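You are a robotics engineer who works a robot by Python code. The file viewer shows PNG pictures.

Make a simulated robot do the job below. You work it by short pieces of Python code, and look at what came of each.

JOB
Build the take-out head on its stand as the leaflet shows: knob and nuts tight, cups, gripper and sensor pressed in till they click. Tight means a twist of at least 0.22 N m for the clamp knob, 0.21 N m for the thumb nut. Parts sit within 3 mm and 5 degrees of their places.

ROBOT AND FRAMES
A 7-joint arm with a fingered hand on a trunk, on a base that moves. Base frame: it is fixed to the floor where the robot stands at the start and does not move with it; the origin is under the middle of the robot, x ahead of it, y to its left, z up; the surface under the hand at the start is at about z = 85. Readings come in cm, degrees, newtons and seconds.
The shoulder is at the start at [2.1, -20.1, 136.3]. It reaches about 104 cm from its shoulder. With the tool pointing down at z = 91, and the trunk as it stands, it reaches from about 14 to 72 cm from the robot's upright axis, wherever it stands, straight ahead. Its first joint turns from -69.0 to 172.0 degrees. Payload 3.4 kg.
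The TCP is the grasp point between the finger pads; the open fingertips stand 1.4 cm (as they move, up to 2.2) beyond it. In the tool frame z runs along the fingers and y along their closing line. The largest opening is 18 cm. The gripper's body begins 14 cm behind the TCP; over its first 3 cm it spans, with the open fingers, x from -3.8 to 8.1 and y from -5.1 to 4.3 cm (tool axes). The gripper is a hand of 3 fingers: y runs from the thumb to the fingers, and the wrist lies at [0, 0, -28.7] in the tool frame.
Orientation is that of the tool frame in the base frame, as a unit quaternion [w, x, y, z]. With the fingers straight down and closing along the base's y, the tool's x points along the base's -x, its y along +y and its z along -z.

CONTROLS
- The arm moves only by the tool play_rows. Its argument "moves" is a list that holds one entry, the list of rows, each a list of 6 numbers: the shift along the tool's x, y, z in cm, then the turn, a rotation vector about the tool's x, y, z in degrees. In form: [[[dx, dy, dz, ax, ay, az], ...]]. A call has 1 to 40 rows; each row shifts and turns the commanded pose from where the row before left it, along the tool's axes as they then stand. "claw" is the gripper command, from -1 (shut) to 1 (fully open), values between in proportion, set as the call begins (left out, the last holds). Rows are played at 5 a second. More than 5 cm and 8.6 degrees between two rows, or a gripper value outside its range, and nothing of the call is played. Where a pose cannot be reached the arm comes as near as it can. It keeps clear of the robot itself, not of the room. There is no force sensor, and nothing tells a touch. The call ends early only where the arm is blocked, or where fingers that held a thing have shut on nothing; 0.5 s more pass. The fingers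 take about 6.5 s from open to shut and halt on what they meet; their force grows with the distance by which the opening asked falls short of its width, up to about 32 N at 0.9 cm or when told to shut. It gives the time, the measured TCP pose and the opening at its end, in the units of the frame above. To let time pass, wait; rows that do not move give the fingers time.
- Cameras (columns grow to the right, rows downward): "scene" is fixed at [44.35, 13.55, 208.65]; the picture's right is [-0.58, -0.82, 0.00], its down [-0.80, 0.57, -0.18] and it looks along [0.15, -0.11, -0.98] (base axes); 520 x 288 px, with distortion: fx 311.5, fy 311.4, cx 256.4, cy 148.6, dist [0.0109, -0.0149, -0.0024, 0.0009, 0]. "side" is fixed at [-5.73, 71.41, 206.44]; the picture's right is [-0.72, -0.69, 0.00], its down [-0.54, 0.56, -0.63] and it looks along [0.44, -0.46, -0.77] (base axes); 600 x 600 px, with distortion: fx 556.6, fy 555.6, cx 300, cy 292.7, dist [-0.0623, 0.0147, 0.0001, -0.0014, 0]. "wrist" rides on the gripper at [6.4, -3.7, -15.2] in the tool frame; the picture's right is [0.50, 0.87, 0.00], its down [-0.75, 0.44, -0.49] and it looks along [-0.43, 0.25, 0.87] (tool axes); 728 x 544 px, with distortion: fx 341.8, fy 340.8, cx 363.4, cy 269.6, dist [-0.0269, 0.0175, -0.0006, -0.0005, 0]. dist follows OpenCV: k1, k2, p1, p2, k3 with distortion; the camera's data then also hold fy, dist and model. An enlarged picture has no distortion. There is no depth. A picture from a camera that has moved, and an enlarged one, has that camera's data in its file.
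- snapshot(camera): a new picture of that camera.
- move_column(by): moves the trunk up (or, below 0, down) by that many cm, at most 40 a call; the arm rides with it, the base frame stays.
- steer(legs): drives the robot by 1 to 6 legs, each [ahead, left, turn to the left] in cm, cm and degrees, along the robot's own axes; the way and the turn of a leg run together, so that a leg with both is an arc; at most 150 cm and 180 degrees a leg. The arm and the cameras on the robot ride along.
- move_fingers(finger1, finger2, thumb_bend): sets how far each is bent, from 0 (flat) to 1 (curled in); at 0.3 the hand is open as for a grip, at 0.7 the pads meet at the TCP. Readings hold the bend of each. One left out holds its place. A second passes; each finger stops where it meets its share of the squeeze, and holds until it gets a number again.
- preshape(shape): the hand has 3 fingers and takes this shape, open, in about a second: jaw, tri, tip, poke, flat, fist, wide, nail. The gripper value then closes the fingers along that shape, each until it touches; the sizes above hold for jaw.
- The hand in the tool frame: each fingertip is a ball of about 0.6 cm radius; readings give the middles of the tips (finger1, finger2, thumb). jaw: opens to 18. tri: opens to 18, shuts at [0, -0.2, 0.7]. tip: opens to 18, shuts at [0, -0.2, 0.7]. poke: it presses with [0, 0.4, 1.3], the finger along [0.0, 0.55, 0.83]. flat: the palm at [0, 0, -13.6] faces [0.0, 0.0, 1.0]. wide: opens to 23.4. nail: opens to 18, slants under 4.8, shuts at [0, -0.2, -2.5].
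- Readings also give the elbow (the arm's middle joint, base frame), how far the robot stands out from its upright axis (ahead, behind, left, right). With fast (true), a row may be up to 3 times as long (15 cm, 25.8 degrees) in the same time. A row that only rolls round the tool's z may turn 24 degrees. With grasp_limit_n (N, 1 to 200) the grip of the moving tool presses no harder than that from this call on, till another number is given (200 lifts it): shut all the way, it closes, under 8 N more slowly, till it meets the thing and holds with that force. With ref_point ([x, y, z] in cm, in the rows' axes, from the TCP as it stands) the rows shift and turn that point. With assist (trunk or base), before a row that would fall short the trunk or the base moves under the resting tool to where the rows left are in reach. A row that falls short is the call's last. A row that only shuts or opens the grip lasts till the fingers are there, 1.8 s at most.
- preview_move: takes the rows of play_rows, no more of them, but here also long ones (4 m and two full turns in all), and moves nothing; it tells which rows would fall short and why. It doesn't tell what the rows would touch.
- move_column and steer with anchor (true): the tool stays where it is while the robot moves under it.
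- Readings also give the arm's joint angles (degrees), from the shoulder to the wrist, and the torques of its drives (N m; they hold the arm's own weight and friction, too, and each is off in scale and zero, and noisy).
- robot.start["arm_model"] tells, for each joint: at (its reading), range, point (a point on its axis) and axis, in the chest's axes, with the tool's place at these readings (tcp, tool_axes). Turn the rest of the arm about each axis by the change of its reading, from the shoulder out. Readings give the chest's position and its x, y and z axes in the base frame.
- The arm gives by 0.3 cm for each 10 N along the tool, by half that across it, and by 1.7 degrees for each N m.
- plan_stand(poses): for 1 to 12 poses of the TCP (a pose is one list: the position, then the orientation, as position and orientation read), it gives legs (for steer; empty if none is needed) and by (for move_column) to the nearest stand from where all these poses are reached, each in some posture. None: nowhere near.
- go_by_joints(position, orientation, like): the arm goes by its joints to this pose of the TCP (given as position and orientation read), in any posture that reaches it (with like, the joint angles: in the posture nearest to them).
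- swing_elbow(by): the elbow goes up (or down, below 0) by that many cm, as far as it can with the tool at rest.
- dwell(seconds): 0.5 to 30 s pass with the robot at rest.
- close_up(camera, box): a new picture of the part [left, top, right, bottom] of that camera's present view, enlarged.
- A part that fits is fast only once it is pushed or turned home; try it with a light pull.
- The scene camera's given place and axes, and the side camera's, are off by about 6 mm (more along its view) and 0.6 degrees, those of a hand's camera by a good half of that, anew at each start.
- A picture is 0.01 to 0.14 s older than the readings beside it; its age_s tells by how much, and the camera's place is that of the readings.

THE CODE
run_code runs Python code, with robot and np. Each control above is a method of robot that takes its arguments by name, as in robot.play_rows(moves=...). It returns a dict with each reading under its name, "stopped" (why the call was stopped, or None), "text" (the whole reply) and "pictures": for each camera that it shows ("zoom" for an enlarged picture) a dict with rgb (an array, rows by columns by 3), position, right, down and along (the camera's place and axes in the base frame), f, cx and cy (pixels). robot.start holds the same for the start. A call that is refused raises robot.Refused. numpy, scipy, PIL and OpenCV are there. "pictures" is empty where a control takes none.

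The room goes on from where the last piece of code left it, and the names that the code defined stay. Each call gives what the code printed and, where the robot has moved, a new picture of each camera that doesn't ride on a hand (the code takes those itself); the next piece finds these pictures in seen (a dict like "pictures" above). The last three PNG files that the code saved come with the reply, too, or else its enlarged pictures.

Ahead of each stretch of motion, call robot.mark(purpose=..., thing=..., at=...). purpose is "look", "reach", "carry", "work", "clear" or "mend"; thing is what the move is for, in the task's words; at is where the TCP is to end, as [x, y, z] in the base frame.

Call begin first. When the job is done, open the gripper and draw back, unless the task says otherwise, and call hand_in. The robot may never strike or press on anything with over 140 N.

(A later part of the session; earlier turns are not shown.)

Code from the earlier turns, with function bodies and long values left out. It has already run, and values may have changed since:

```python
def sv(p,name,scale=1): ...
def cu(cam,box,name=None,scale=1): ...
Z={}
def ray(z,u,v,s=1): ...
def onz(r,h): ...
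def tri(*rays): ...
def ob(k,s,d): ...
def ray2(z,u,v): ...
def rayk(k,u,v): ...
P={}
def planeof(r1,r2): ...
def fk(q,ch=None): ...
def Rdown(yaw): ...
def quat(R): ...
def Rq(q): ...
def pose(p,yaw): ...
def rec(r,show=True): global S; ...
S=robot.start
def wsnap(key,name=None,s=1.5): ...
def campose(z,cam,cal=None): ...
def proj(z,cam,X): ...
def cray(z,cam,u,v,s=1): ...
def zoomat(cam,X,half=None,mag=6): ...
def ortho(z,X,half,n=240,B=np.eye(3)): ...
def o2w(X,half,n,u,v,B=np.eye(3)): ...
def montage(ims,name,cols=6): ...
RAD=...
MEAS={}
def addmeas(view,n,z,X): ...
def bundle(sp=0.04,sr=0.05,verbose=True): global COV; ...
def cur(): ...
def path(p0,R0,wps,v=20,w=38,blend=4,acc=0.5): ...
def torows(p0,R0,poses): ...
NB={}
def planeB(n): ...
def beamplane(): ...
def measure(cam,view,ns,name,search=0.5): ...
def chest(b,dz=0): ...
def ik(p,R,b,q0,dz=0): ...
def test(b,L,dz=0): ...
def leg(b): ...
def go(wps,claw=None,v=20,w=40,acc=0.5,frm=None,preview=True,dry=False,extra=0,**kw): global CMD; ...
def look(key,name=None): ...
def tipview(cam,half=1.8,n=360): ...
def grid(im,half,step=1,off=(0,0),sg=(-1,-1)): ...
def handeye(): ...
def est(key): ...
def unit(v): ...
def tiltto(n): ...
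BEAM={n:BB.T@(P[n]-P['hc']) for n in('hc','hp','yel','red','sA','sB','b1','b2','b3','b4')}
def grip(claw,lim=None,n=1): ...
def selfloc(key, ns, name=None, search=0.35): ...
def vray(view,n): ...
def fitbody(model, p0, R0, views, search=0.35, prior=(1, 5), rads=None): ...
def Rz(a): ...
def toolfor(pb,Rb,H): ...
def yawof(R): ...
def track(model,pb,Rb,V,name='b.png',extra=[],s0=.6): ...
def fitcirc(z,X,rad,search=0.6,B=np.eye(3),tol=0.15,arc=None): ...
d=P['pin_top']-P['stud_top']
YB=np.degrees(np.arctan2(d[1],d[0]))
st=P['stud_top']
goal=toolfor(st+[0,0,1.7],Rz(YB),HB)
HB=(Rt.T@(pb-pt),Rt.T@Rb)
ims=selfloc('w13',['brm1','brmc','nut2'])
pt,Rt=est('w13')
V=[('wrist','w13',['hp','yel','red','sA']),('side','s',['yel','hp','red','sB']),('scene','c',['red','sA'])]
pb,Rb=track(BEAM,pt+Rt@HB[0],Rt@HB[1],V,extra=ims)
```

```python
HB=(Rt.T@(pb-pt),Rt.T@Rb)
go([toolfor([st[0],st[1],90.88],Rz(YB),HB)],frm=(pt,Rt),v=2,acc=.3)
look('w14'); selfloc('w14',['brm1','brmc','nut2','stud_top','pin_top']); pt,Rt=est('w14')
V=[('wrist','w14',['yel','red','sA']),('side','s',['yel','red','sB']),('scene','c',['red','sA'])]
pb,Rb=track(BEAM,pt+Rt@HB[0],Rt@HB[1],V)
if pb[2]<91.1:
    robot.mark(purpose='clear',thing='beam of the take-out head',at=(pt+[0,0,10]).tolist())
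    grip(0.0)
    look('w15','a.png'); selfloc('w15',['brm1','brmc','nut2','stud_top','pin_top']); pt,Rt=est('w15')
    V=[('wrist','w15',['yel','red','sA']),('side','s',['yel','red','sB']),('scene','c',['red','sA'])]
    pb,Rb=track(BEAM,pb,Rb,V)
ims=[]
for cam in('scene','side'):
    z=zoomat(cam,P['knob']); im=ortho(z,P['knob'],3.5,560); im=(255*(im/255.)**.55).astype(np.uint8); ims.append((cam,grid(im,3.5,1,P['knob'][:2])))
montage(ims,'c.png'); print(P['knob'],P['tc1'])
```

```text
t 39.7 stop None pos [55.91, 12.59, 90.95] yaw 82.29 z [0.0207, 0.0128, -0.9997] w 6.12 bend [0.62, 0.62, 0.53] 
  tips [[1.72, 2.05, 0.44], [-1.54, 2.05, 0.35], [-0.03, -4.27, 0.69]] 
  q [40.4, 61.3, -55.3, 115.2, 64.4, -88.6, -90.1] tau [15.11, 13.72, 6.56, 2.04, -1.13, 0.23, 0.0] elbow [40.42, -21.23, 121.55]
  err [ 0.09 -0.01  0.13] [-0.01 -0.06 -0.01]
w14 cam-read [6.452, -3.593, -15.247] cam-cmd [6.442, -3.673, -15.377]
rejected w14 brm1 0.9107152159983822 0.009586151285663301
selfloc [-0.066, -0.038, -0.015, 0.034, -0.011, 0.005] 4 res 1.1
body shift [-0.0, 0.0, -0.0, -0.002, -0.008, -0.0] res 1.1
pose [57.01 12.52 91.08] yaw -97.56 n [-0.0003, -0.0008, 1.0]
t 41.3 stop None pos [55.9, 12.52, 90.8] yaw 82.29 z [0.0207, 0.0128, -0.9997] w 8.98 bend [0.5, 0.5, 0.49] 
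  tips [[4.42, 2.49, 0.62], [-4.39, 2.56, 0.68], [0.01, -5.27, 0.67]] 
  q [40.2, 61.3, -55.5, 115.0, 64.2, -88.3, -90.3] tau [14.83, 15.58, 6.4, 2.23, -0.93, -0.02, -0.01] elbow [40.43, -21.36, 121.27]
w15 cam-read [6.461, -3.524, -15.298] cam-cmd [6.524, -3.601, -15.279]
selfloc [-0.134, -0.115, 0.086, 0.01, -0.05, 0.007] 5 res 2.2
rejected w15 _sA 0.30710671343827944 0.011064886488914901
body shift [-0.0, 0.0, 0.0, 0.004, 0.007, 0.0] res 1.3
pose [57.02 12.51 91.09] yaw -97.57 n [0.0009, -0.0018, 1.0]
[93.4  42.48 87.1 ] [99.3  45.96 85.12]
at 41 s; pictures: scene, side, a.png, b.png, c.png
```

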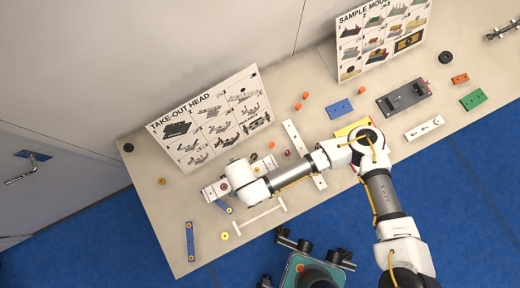

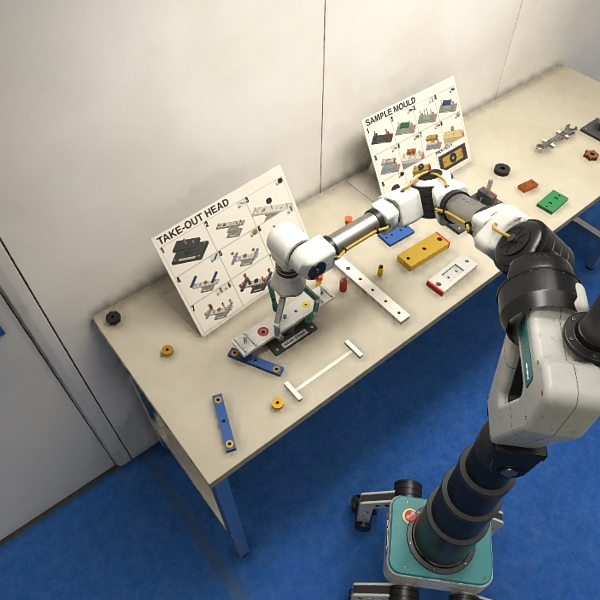

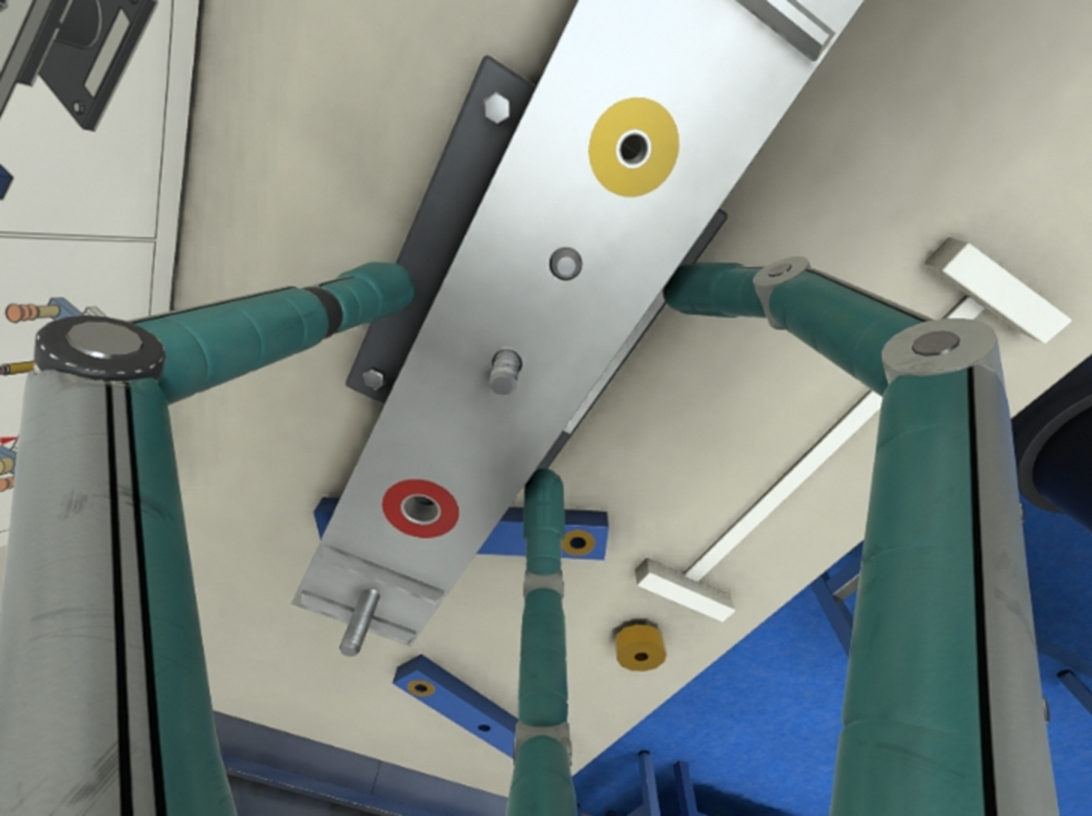

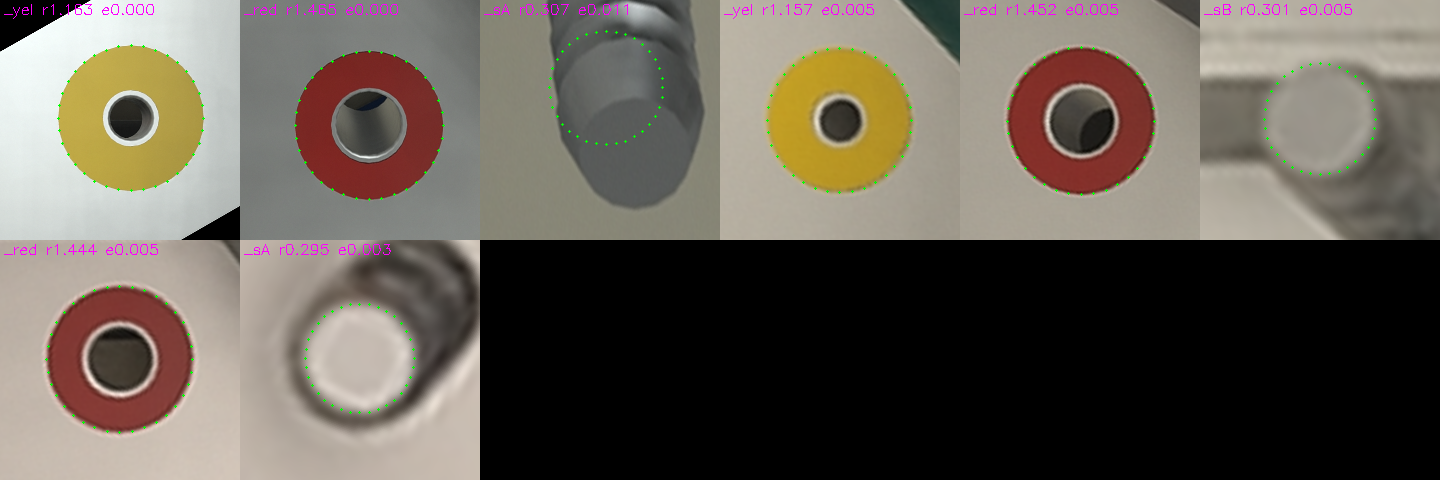

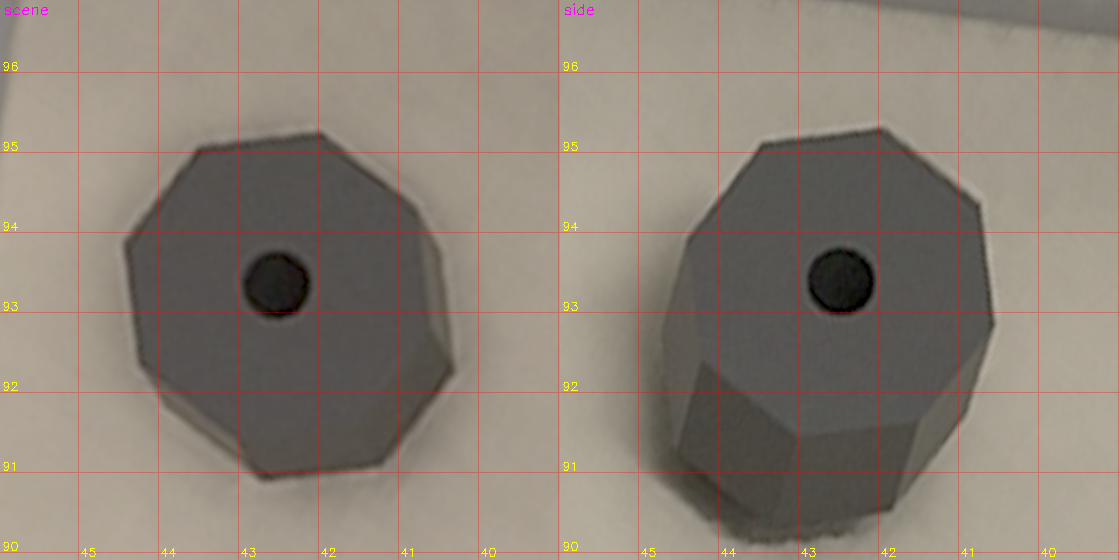

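```python
BP,BR=pb.copy(),Rb.copy()
X=pt-28.7*Rt[:,2]; z=zoomat('scene',X,13); i1=grid(ortho(z,X,11,660),11,2)
X=np.array([5,0,8.]); z=dict(Z['c0'],cam='scene'); i2=grid(ortho(z,X,33,660),33,5,X[:2])
montage([('',i1),('',i2)],'a.png')
z=dict(Z['s4']); print('wall',onz(cray(z,'side',487,631,1.8),0),onz(cray(z,'side',583,568,1.8),0),'leg',onz(cray(z,'side',870,985,1.8),0),onz(cray(z,'side',898,962,1.8),0))
z=dict(Z['c6']); print(onz(cray(z,'scene',460,637,2.4),0),onz(cray(z,'scene',345,692,2.4),0))
for n,a,b in [('lfTL',(152,238),(145,125)),('lfTR',(281,165),(256,63)),('mTL',(360,115),(336,17)),('mBL',(388,210),(339,84))]:
    print(n,tri(cray(Z['s0'],'side',*a),cray(Z['c0'],'scene',*b))[0])
RAD['knob']=.42; measure('scene','c',['knob'],None,.3); measure('side','s',['knob'],None,.3); P['knob'],e=tri(vray('c','knob'),vray('s','knob')); print(P['knob'],e)
sv(zoomat('side',st),'c.png',1.5)
wn=unit([.991,-.135,0]); RK=tiltto([0,0,1]-np.tan(np.radians(7))*wn)@Rdown(20)
q0=np.array(S['joint angles']); test((18,44,15),[('knob',(93.4,42.5,87),RK)])
```

```text
wall [101.41  55.93   0.  ] [99.68 44.07  0.  ] leg [43.81 51.08  0.  ] [43.37 47.73  0.  ]
[104.94  73.77   0.  ] [108.48  97.29   0.  ]
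lfTL [ 86.53  28.17 111.51]
lfTR [ 83.84 -13.64 111.26]
mTL [ 81.03 -44.22 114.  ]
mBL [ 66.51 -43.82  85.59]
[93.29 42.49 87.2 ] [0.00052997112258801, 0.0005299711226173529]
stand (18, 44, 15)
   knob [ 60.  21. -67.  59.  55. -81. -61.] 0.0 elbow [ 60.  23. 119.]
at 41 s; pictures: a.png, c.png
```

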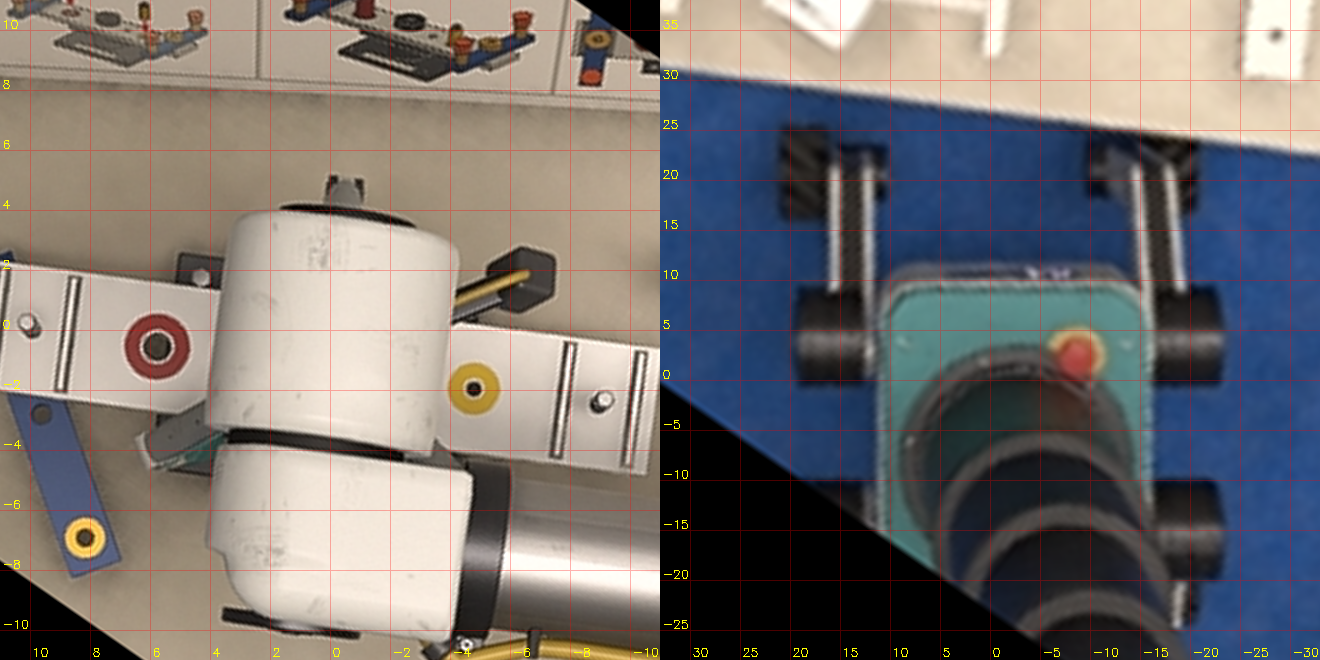

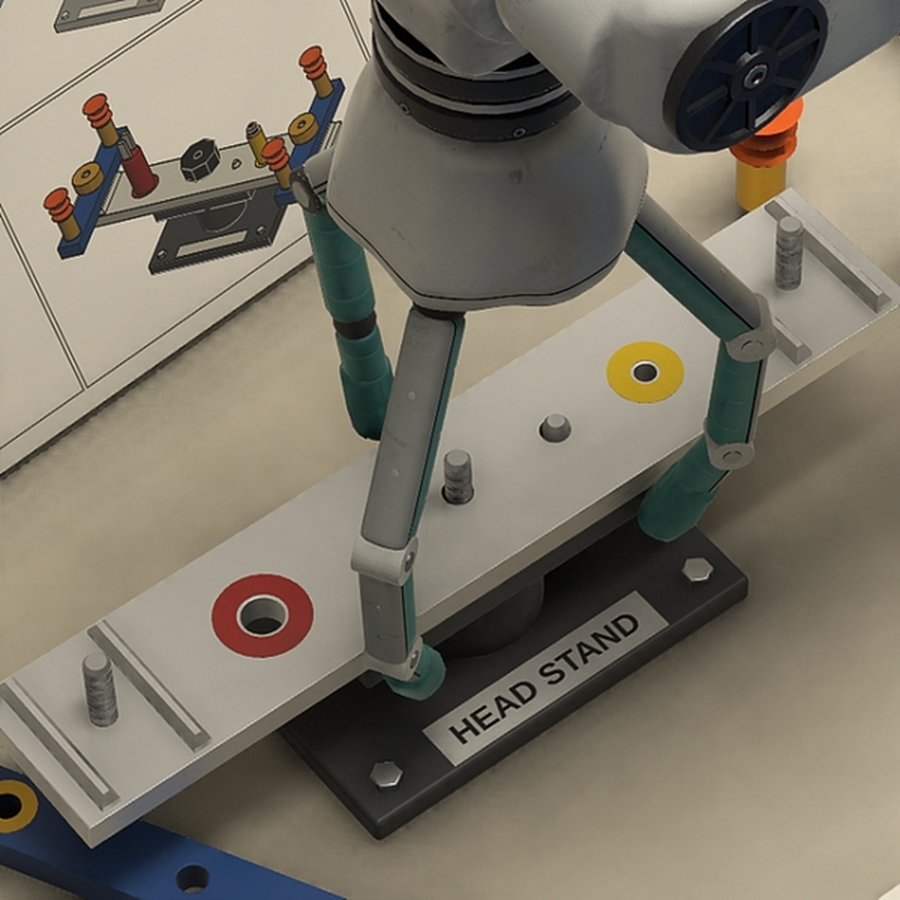

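```python
for n in('red','yel','sA','sB'): P['B'+n]=BP+BR@BEAM[n]; RAD['B'+n]=RAD[n]
RK=tiltto([0,0,1]-np.tan(np.radians(4))*wn)@Rdown(20)
robot.mark(purpose='reach',thing='clamp knob',at=[93.3,42.5,87])
go([(pt+[0,0,5],Rt),([50,25,102],RK)],frm=(pt,Rt),v=[10,18])
look('w16'); selfloc('w16',['brm1','brmc','brm2','nut2','nut1','armc','armd','arme'],'b.png')
r=rec(robot.steer(legs=[leg((19.5,44,17))])); print(r['robot x, y, heading']); CMD=cur()
look('w17','a.png'); selfloc('w17',['brm1','brmc','knob','nut1','armc','armd'],'c.png'); pt,Rt=est('w17')
go([(P['knob']+[-1,0,5],RK),(P['knob'],RK)],frm=(pt,Rt),dry=True)
```

```text
t 44.3 stop None pos [50.18, 24.89, 102.12] yaw 20.01 z [0.0661, -0.0066, -0.9978] w 8.97 bend [0.5, 0.5, 0.49] 
  tips [[4.32, 2.54, 0.79], [-4.45, 2.52, 0.71], [0.01, -5.27, 0.67]] 
  q [61.5, 48.3, -64.9, 121.1, 71.2, -103.2, -8.6] tau [19.07, 6.79, 6.3, 1.67, -0.87, 0.01, -0.02] elbow [45.58, -10.69, 124.2]
  err [ 0.18 -0.11  0.12] [0.16 0.17 0.06]
w16 cam-read [6.741, -3.638, -15.192] cam-cmd [6.572, -3.868, -15.297]
rejected w16 armd 0.8412778410848131 0.042600577491075334
selfloc [-0.008, 0.079, 0.029, -0.028, 0.035, 0.006] 7 res 1.3
t 47.3 stop None pos [74.04, 39.7, 102.15] yaw 2.24 z [0.0625, -0.0267, -0.9977] w 8.97 bend [0.5, 0.5, 0.49] 
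  tips [[4.32, 2.54, 0.79], [-4.45, 2.52, 0.71], [0.01, -5.27, 0.67]] 
  q [61.5, 48.4, -64.9, 121.1, 71.2, -103.1, -8.8] tau [19.22, 5.37, 6.28, 1.55, -1.05, -0.06, 0.04] elbow [59.08, 7.19, 124.2]
[18.93, 43.67, 17.4]
w17 cam-read [6.462, -3.774, -15.091] cam-cmd [6.462, -3.774, -15.091]
selfloc [0.008, 0.015, 0.037, -0.002, 0.016, -0.01] 2 res 0.6
9 every row is in reach
fingertips at the last pose, as now bent (base frame): [[88.4, 43.3, 86.2], [96.6, 46.3, 86.7], [95.1, 37.6, 86.7]]
at 47 s; pictures: scene, side, b.png, a.png, c.png
```

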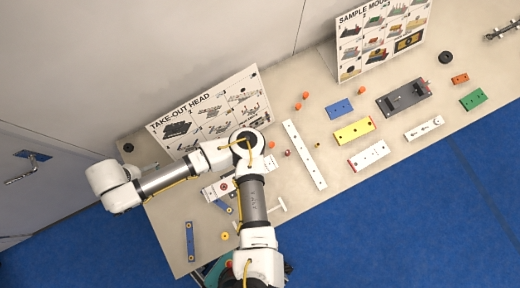

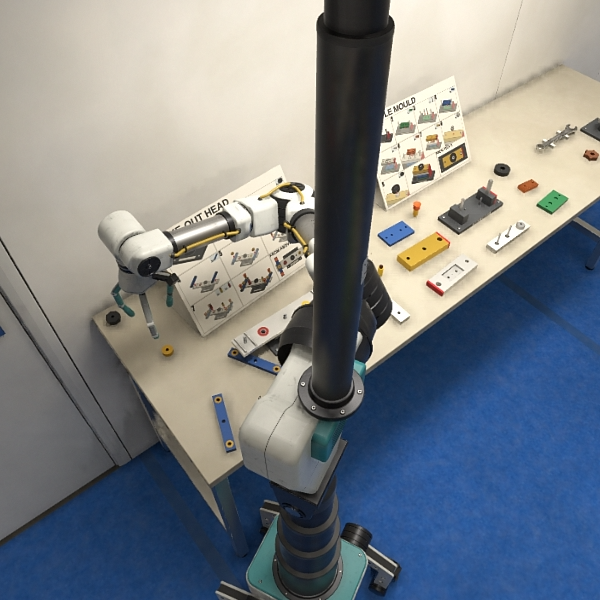

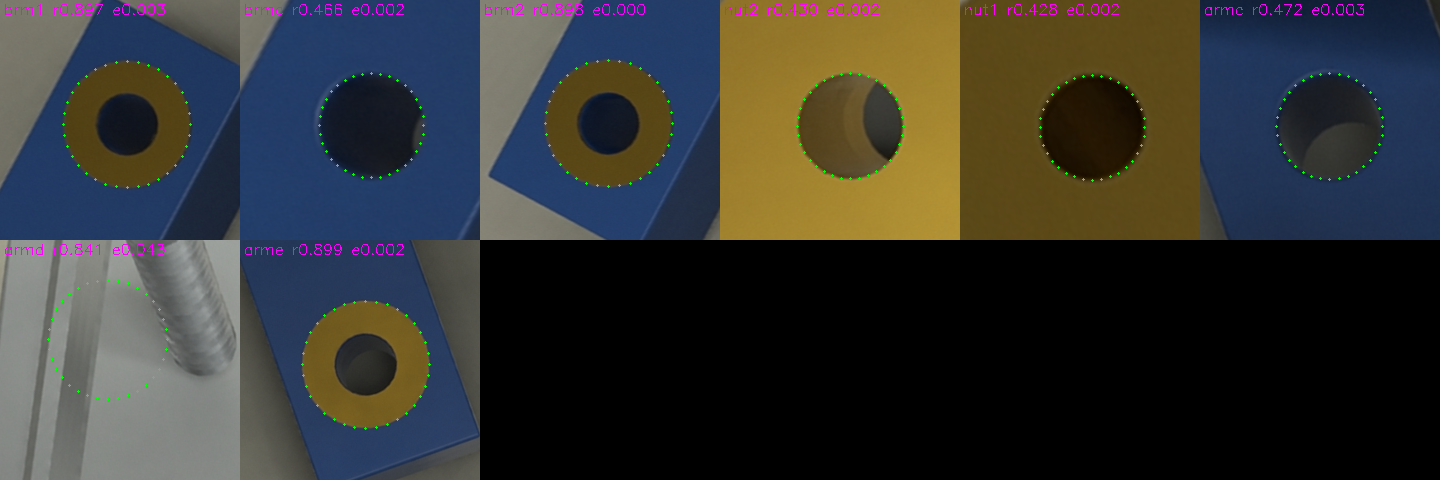

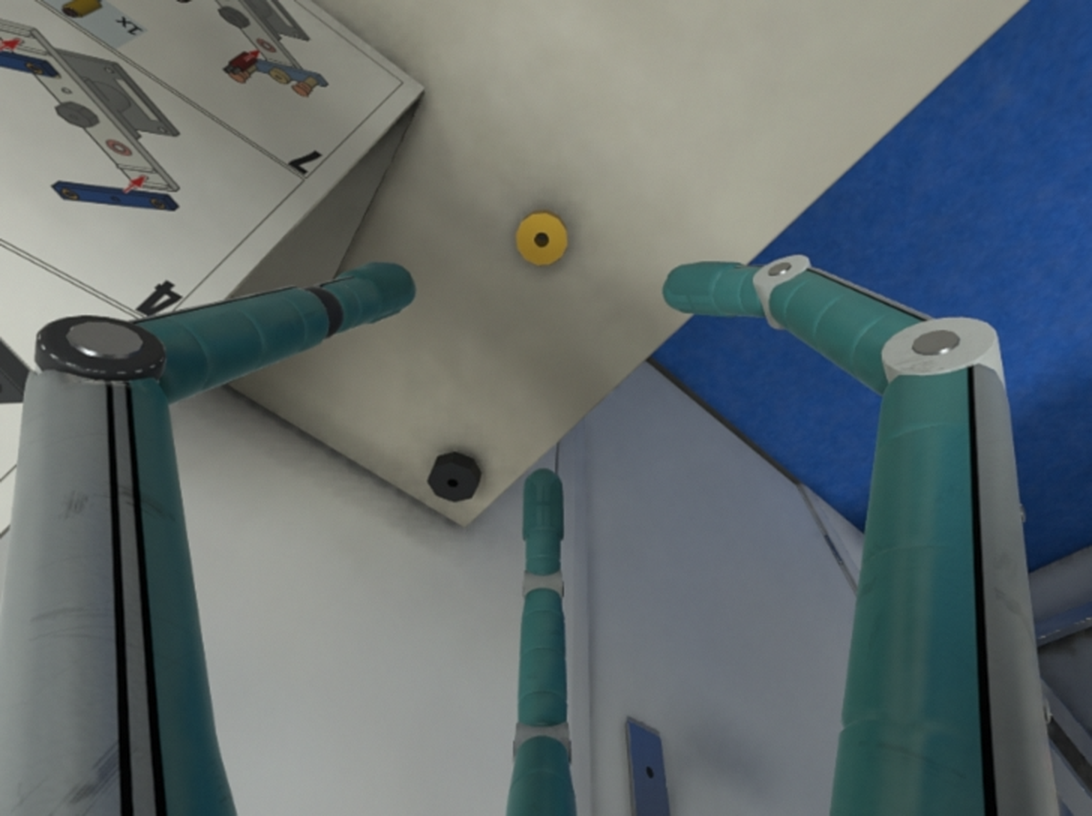

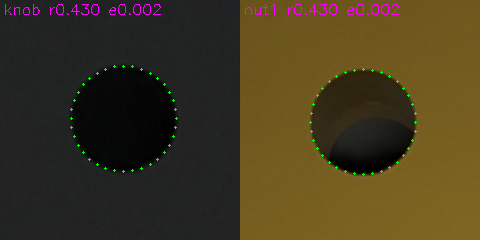

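```python
pk=P['knob']+[0,0,-0.25]
go([([86,43.3,96],RK),(pk+[-.3,0,4],RK),(pk,RK)],frm=(pt,Rt),v=[18,14,6],claw=-0.33)
look('w18','a.png'); ims=selfloc('w18',['knob']); pt,Rt=est('w18'); print(pt-pk, 'knob in tool',Rt.T@(P['knob']-pt))
montage(tipview('wrist')+tipview('side'),'b.png',3)
sv(zoomat('side',pk),'c.png',1.5)
```

```text
t 50.3 stop None pos [93.31, 42.5, 86.95] yaw 19.78 z [0.0685, -0.0083, -0.9976] w 5.88 bend [0.57, 0.57, 0.57] 
  tips [[3.04, 1.82, 0.74], [-3.15, 1.83, 0.88], [-0.05, -3.6, 0.68]] 
  q [62.8, 27.2, -72.4, 65.2, 62.7, -81.7, -56.5] tau [25.14, 4.04, 5.59, 2.21, -1.07, 0.06, 0.04] elbow [61.93, 20.62, 120.62]
  err [ 0.02  0.01 -0.  ] [ 0.07  0.04 -0.17]
w18 cam-read [6.515, -3.599, -15.226] cam-cmd [6.503, -3.597, -15.221]
rejected w18 knob 0.4380848749031651 1
selfloc [0.0, 0.0, 0.0, 0.0, 0.0, 0.0] 0 res 0.0
[-0.1   0.12  0.03] knob in tool [-0.06 -0.16 -0.21]
at 50 s; pictures: scene, side, a.png, b.png, c.png
```

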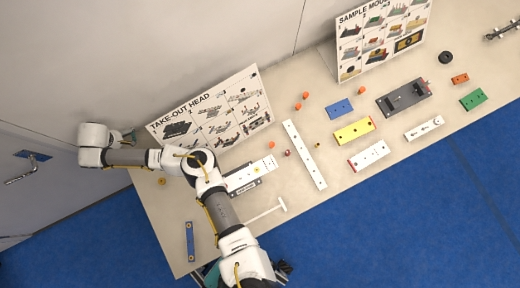

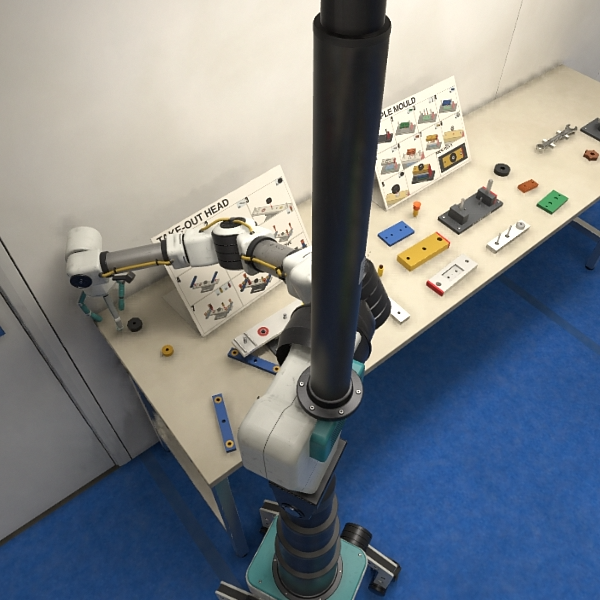

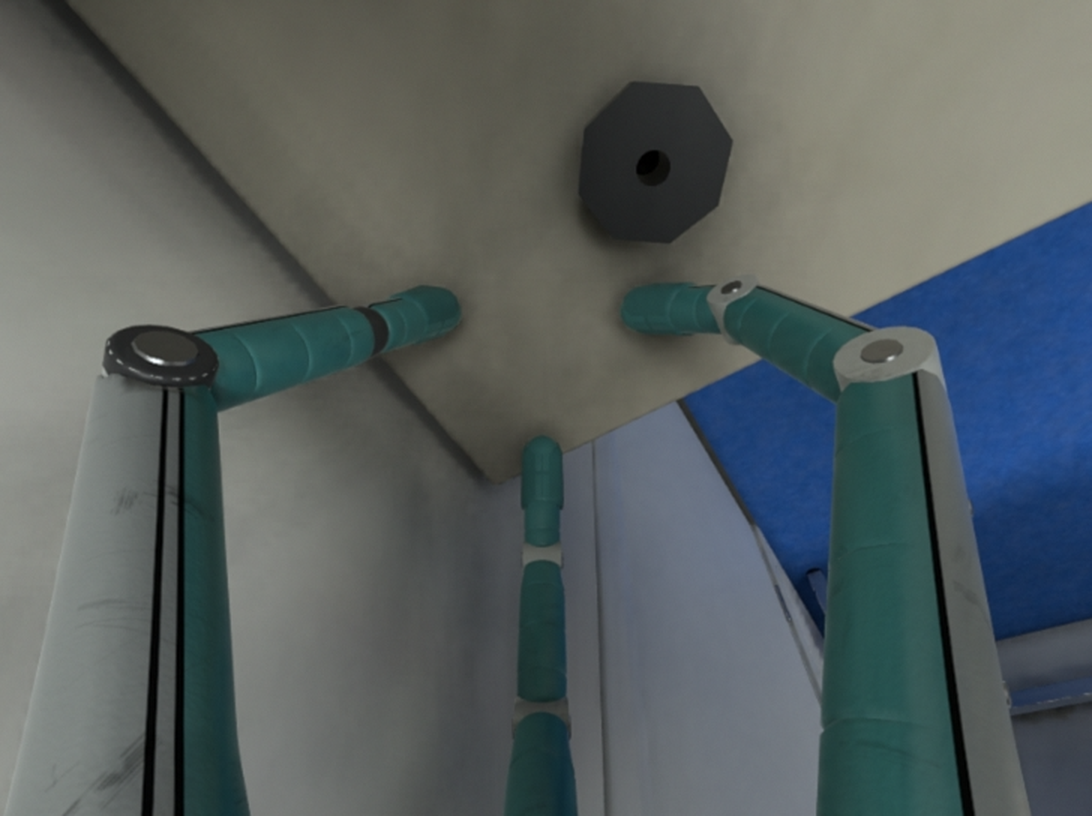

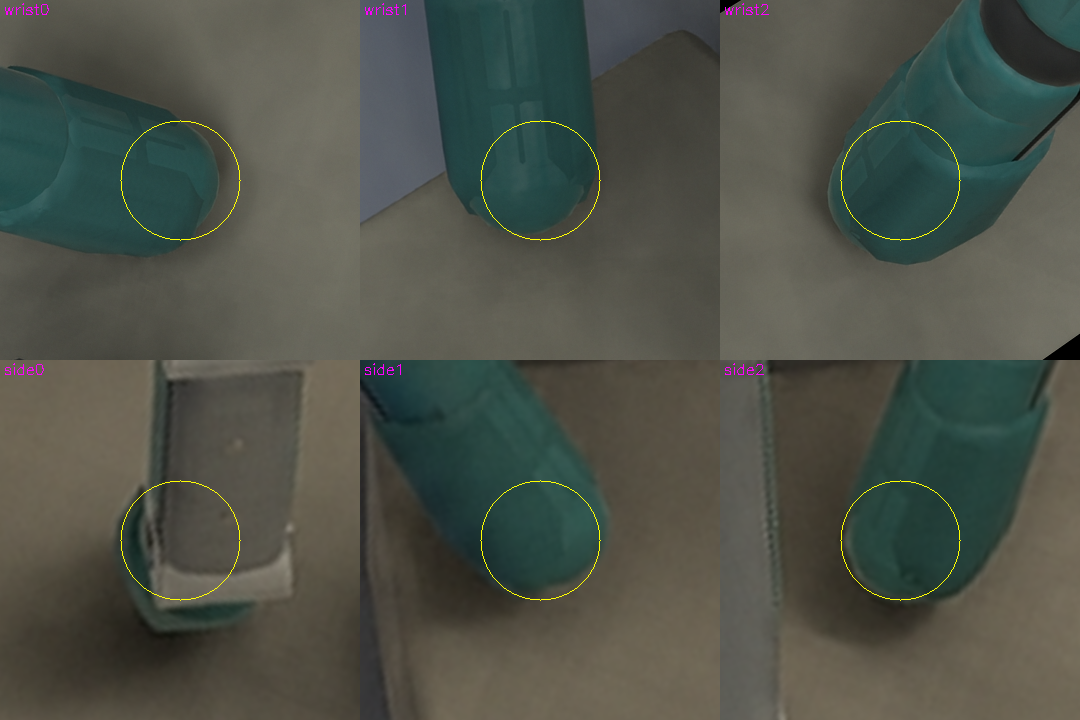

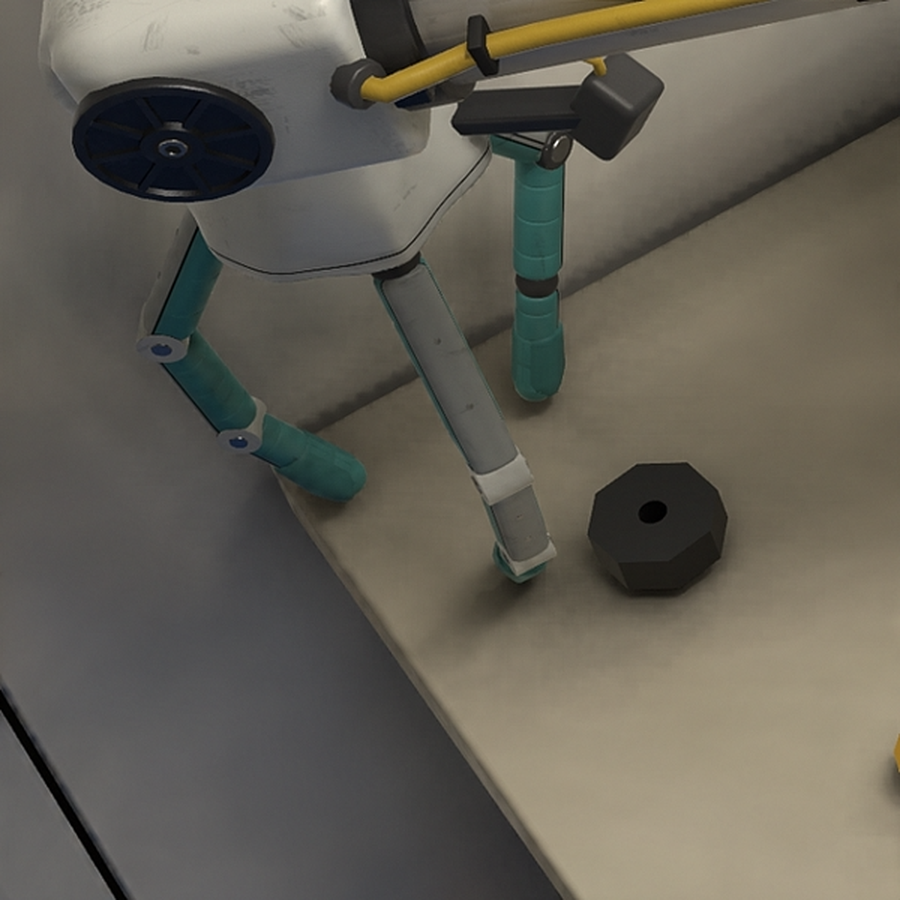

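```python
X,e=tri(cray(Z['w18'],'wrist',653,167,1.5),cray(zoomat('side',pk),'side',652,511,1.5)); print(X,e)
for k in list(MEAS):
    if k[1]=='knob': MEAS[(k[0],'knob0')]=MEAS.pop(k)
P['knob0']=P['knob']; P['knob']=X; RAD['knob']=.43
ims=measure('wrist','w18',['knob'],None,.3)+measure('side','s',['knob'],None,.3)
P['knob'],e=tri(vray('w18','knob'),vray('s','knob')); print(P['knob'],e)
def gam(im,g=.55): return (255*(im/255.)**g).astype(np.uint8)
ims=[]
for cam in('wrist','side'):
    z=zoomat(cam,P['knob'],4); ims.append((cam,grid(gam(ortho(z,P['knob'],3.5,560)),3.5,1,P['knob'][:2])))
montage(ims,'c.png')
cu('side',[80,190,420,490],'a.png',1.8)
```

```text
[86.97 39.76 87.44] [0.00012533331004737567, 0.00012533331004154416]
[86.98 39.78 87.43] [0.01437529742300989, 0.014375297422988828]
at 50 s; pictures: c.png, a.png
```

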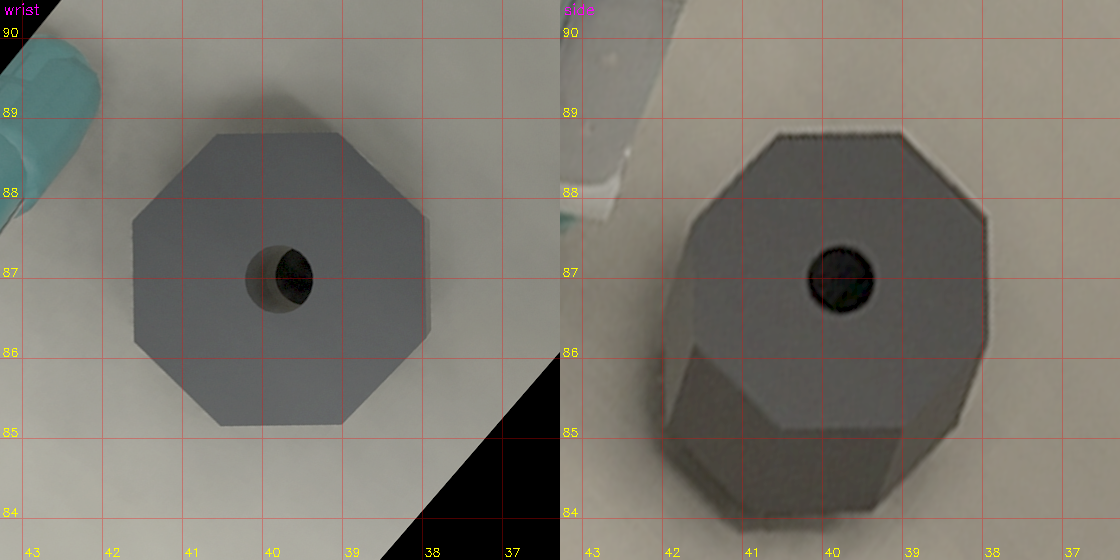

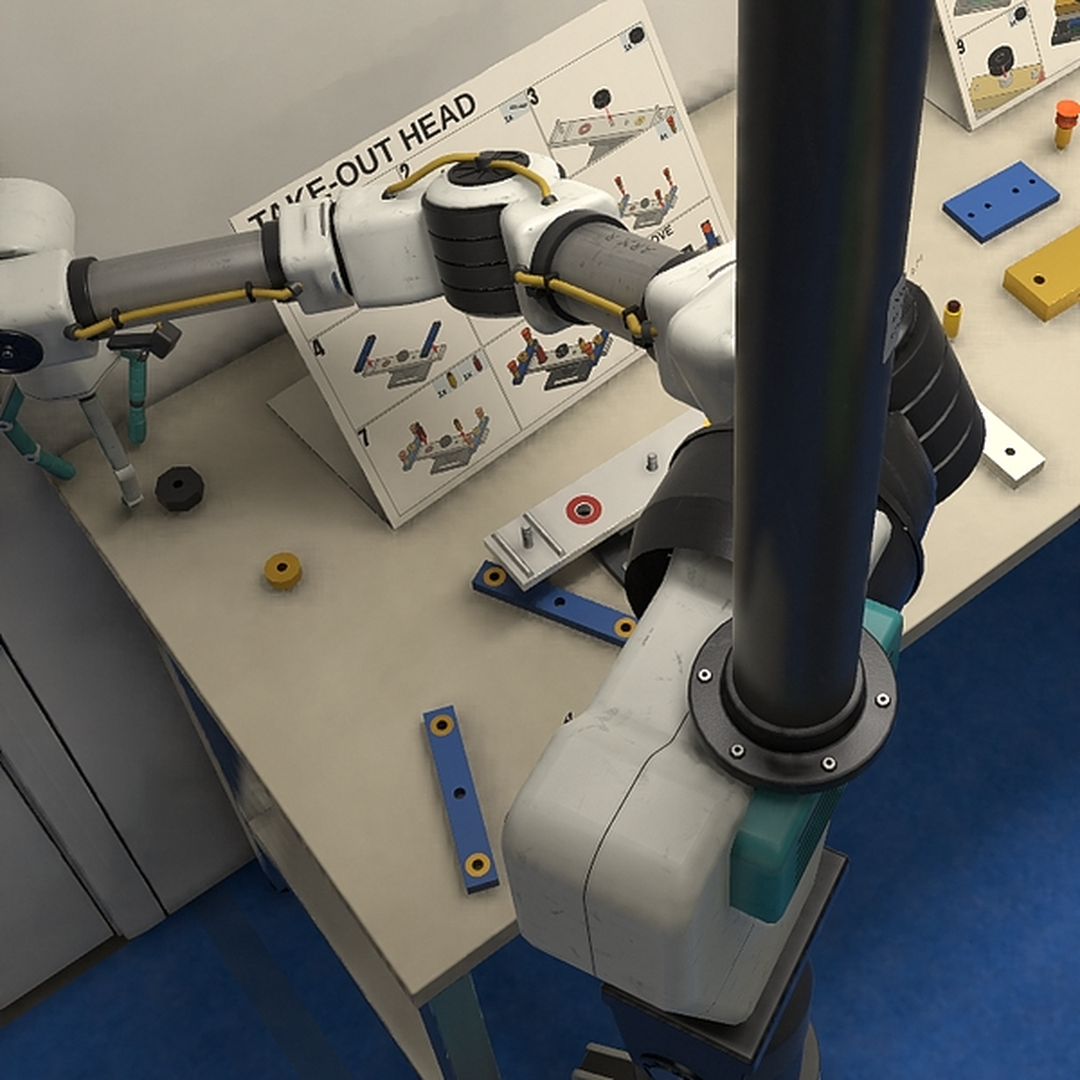

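```python
P['knob']=(onz(vray('w18','knob'),87.22)+onz(vray('s','knob'),87.22))/2; print(P['knob'])
pk=P['knob']+[0,0,-0.15]; R1=Rdown(15)
robot.mark(purpose='mend',thing='clamp knob',at=pk.tolist())
go([(pt+[0,0,3.3],Rt),(pk+[0,0,3.3],R1),(pk,R1)],frm=(pt,Rt),v=[7,10,5],acc=.35)
look('w19','a.png'); ims=measure('wrist','w19',['knob'],'b.png'); 
bundle(sp=.07,verbose=['knob','stud_top','nut1','brmc','Bred'])
pt,Rt=est('w19'); print('knob in tool',Rt.T@(P['knob']-pt))
```

```text
[87.05 39.77 87.22]
t 52.8 stop None pos [87.16, 39.45, 87.09] yaw 15.29 z [0.0022, -0.0017, -1.0] w 5.88 bend [0.57, 0.57, 0.57] 
  tips [[3.04, 1.82, 0.74], [-3.15, 1.83, 0.88], [-0.05, -3.6, 0.68]] 
  q [58.7, 36.2, -70.7, 81.3, 64.9, -85.9, -46.1] tau [22.89, 5.45, 6.32, 2.51, -1.04, 0.07, 0.04] elbow [60.24, 14.43, 119.92]
  err [ 0.11 -0.32  0.02] [-0.1  -0.13  0.29]
w19 cam-read [6.574, -3.548, -15.143] cam-cmd [6.564, -3.886, -15.16]
scene [0.381, -0.164, -0.661, 0.235, -0.365, -0.48] +- [0.12 0.16 0.27 0.07 0.06 0.06]
side [0.173, 0.056, -1.047, 0.019, -0.147, 0.335] +- [0.12 0.18 0.23 0.04 0.05 0.05]
wrist [0.14, 0.06, 0.177, -0.09, -0.143, 0.238] +- [0.02 0.13 0.22 0.02 0.04 0.05]
w2 [0.068, -0.002, 0.048, -0.003, 0.004, -0.094]
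w3 [-0.014, 0.023, -0.02, -0.003, 0.057, 0.071]
w4 [-0.058, 0.009, -0.012, -0.012, -0.005, -0.041]
w5 [-0.03, 0.023, 0.0, 0.02, -0.022, 0.052]
w6 [-0.002, -0.022, 0.041, 0.016, 0.016, 0.029]
w7 [0.011, 0.025, -0.005, -0.01, 0.003, -0.002]
w8 [-0.016, -0.065, -0.051, 0.001, -0.025, -0.031]
w9 [-0.018, -0.033, 0.015, 0.003, -0.051, -0.014]
rms 0.4209669760634604 [(('c', 'sB'), np.float64(2.2)), (('c', 'tp3'), np.float64(1.0)), (('c', 'tp1'), np.float64(1.0)), (('c', 'r5'), np.float64(0.9)), (('w9', 'cup1'), np.float64(0.9)), (('c', 'nut2'), np.float64(0.8))]
knob [86.93 39.73 87.49] [0.06 0.04 0.27]
stud_top [56.95 12.46 92.83] [0.02 0.02 0.26]
nut1 [74.18 38.63 86.83] [0.04 0.04 0.26]
brmc [48.48 41.79 86.42] [0.04 0.03 0.26]
knob in tool [ 0.08  0.14 -0.41]
at 53 s; pictures: scene, side, a.png, b.png
```

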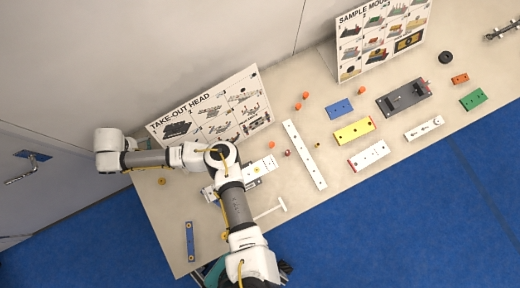

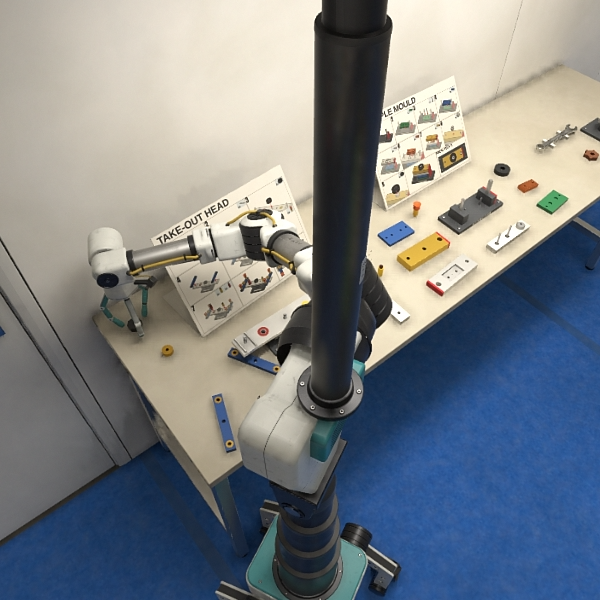

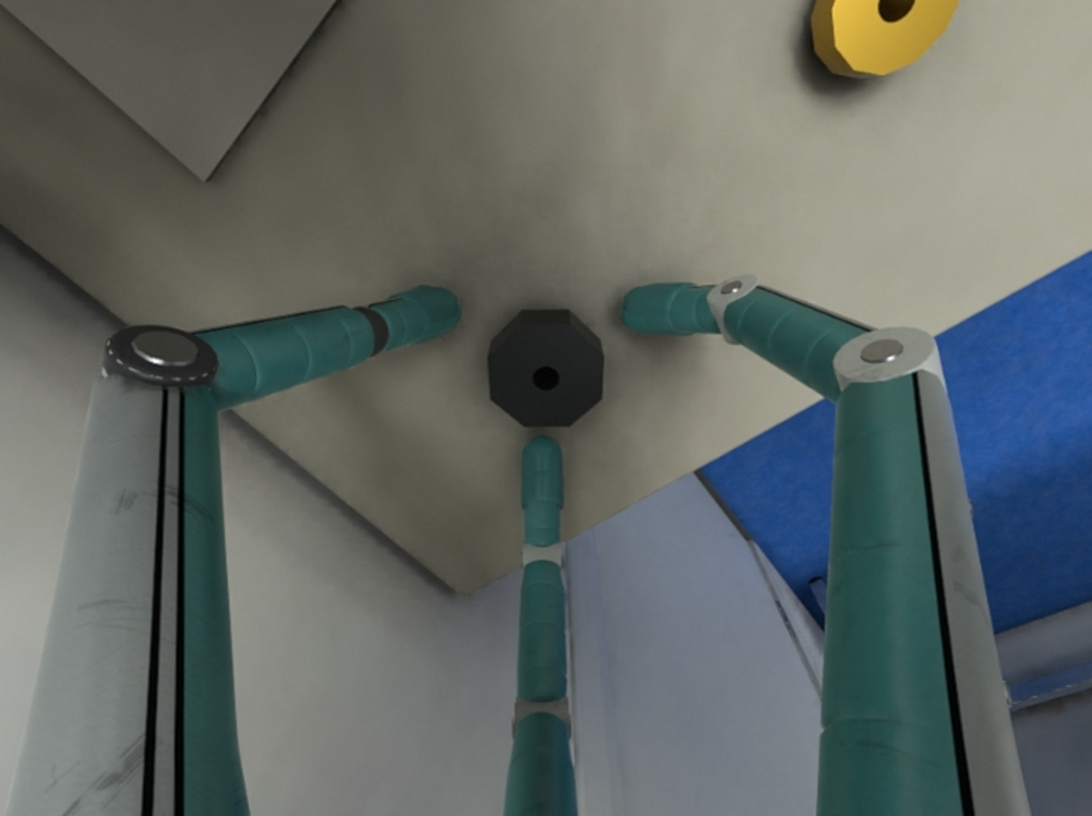

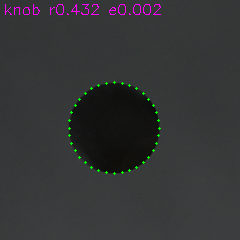

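```python
for n in('red','yel','sA','sB'): P['B'+n]=P['B'+n]+(P['stud_top']-st)
BP=BP+(P['stud_top']-st); st=P['stud_top'].copy()
robot.mark(purpose='reach',thing='clamp knob',at=(P['knob']+[0,0,-.2]).tolist())
go([(P['knob']+[0,0,-.2],Rt)],frm=(pt,Rt),acc=.1,claw=-1,grasp_limit_n=16,extra=7)
look('w20','a.png'); pt,Rt=est('w20')
def locate(n,X,rad,views,search=.4,name=None,B=np.eye(3)):
    P[n]=np.array(X,float);RAD[n]=rad;NB[n]=B
    for it in range(2):
        ims=[]
        for cam,key in views: MEAS.pop((key,n),None); ims+=measure(cam,key,[n],None,search if it==0 else .25)
        rs=[vray(key,n) for cam,key in views if (key,n) in MEAS]
        if len(rs)>1: P[n],e=tri(*rs)
        elif rs: P[n],e=onz(rs[0],P[n][2]),'one view'
        else: e='NONE'
    for cam,key in views: MEAS.pop((key,n),None)
    print(n,P[n],e)
    if name: montage(ims,name)
    return P[n].copy(),ims
X,ims=locate('_k',P['knob'],.43,[('wrist','w20'),('side','s')],name='b.png'); print('in tool',Rt.T@(X-pt))
sv(dict(rgb=gam(zoomat('side',X)['rgb'])),'c.png',1.5)
```

```text
t 54.4 stop None pos [87.01, 39.63, 87.33] yaw 15.29 z [0.0022, -0.0017, -1.0] w 3.39 bend [0.63, 0.63, 0.62] 
  tips [[1.89, 1.08, 0.73], [-2.06, 1.19, 0.73], [-0.06, -2.12, 0.7]] 
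  q [58.7, 36.2, -70.6, 81.7, 65.0, -86.1, -45.9] tau [23.0, 5.56, 6.35, 2.3, -0.95, -0.01, -0.01] elbow [60.24, 14.43, 119.92]
  err [ 0.08 -0.1   0.04] [-0.09 -0.1  -0.03]
w20 cam-read [6.532, -3.736, -15.053] cam-cmd [6.507, -3.821, -15.095]
rejected s _k 0.4471728103711929 0.016521459120352723
rejected s _k 0.37625242317976865 1
_k [86.93 39.68 87.49] one view
in tool [ 0.01  0.06 -0.26]
at 54 s; pictures: scene, side, a.png, b.png, c.png
```

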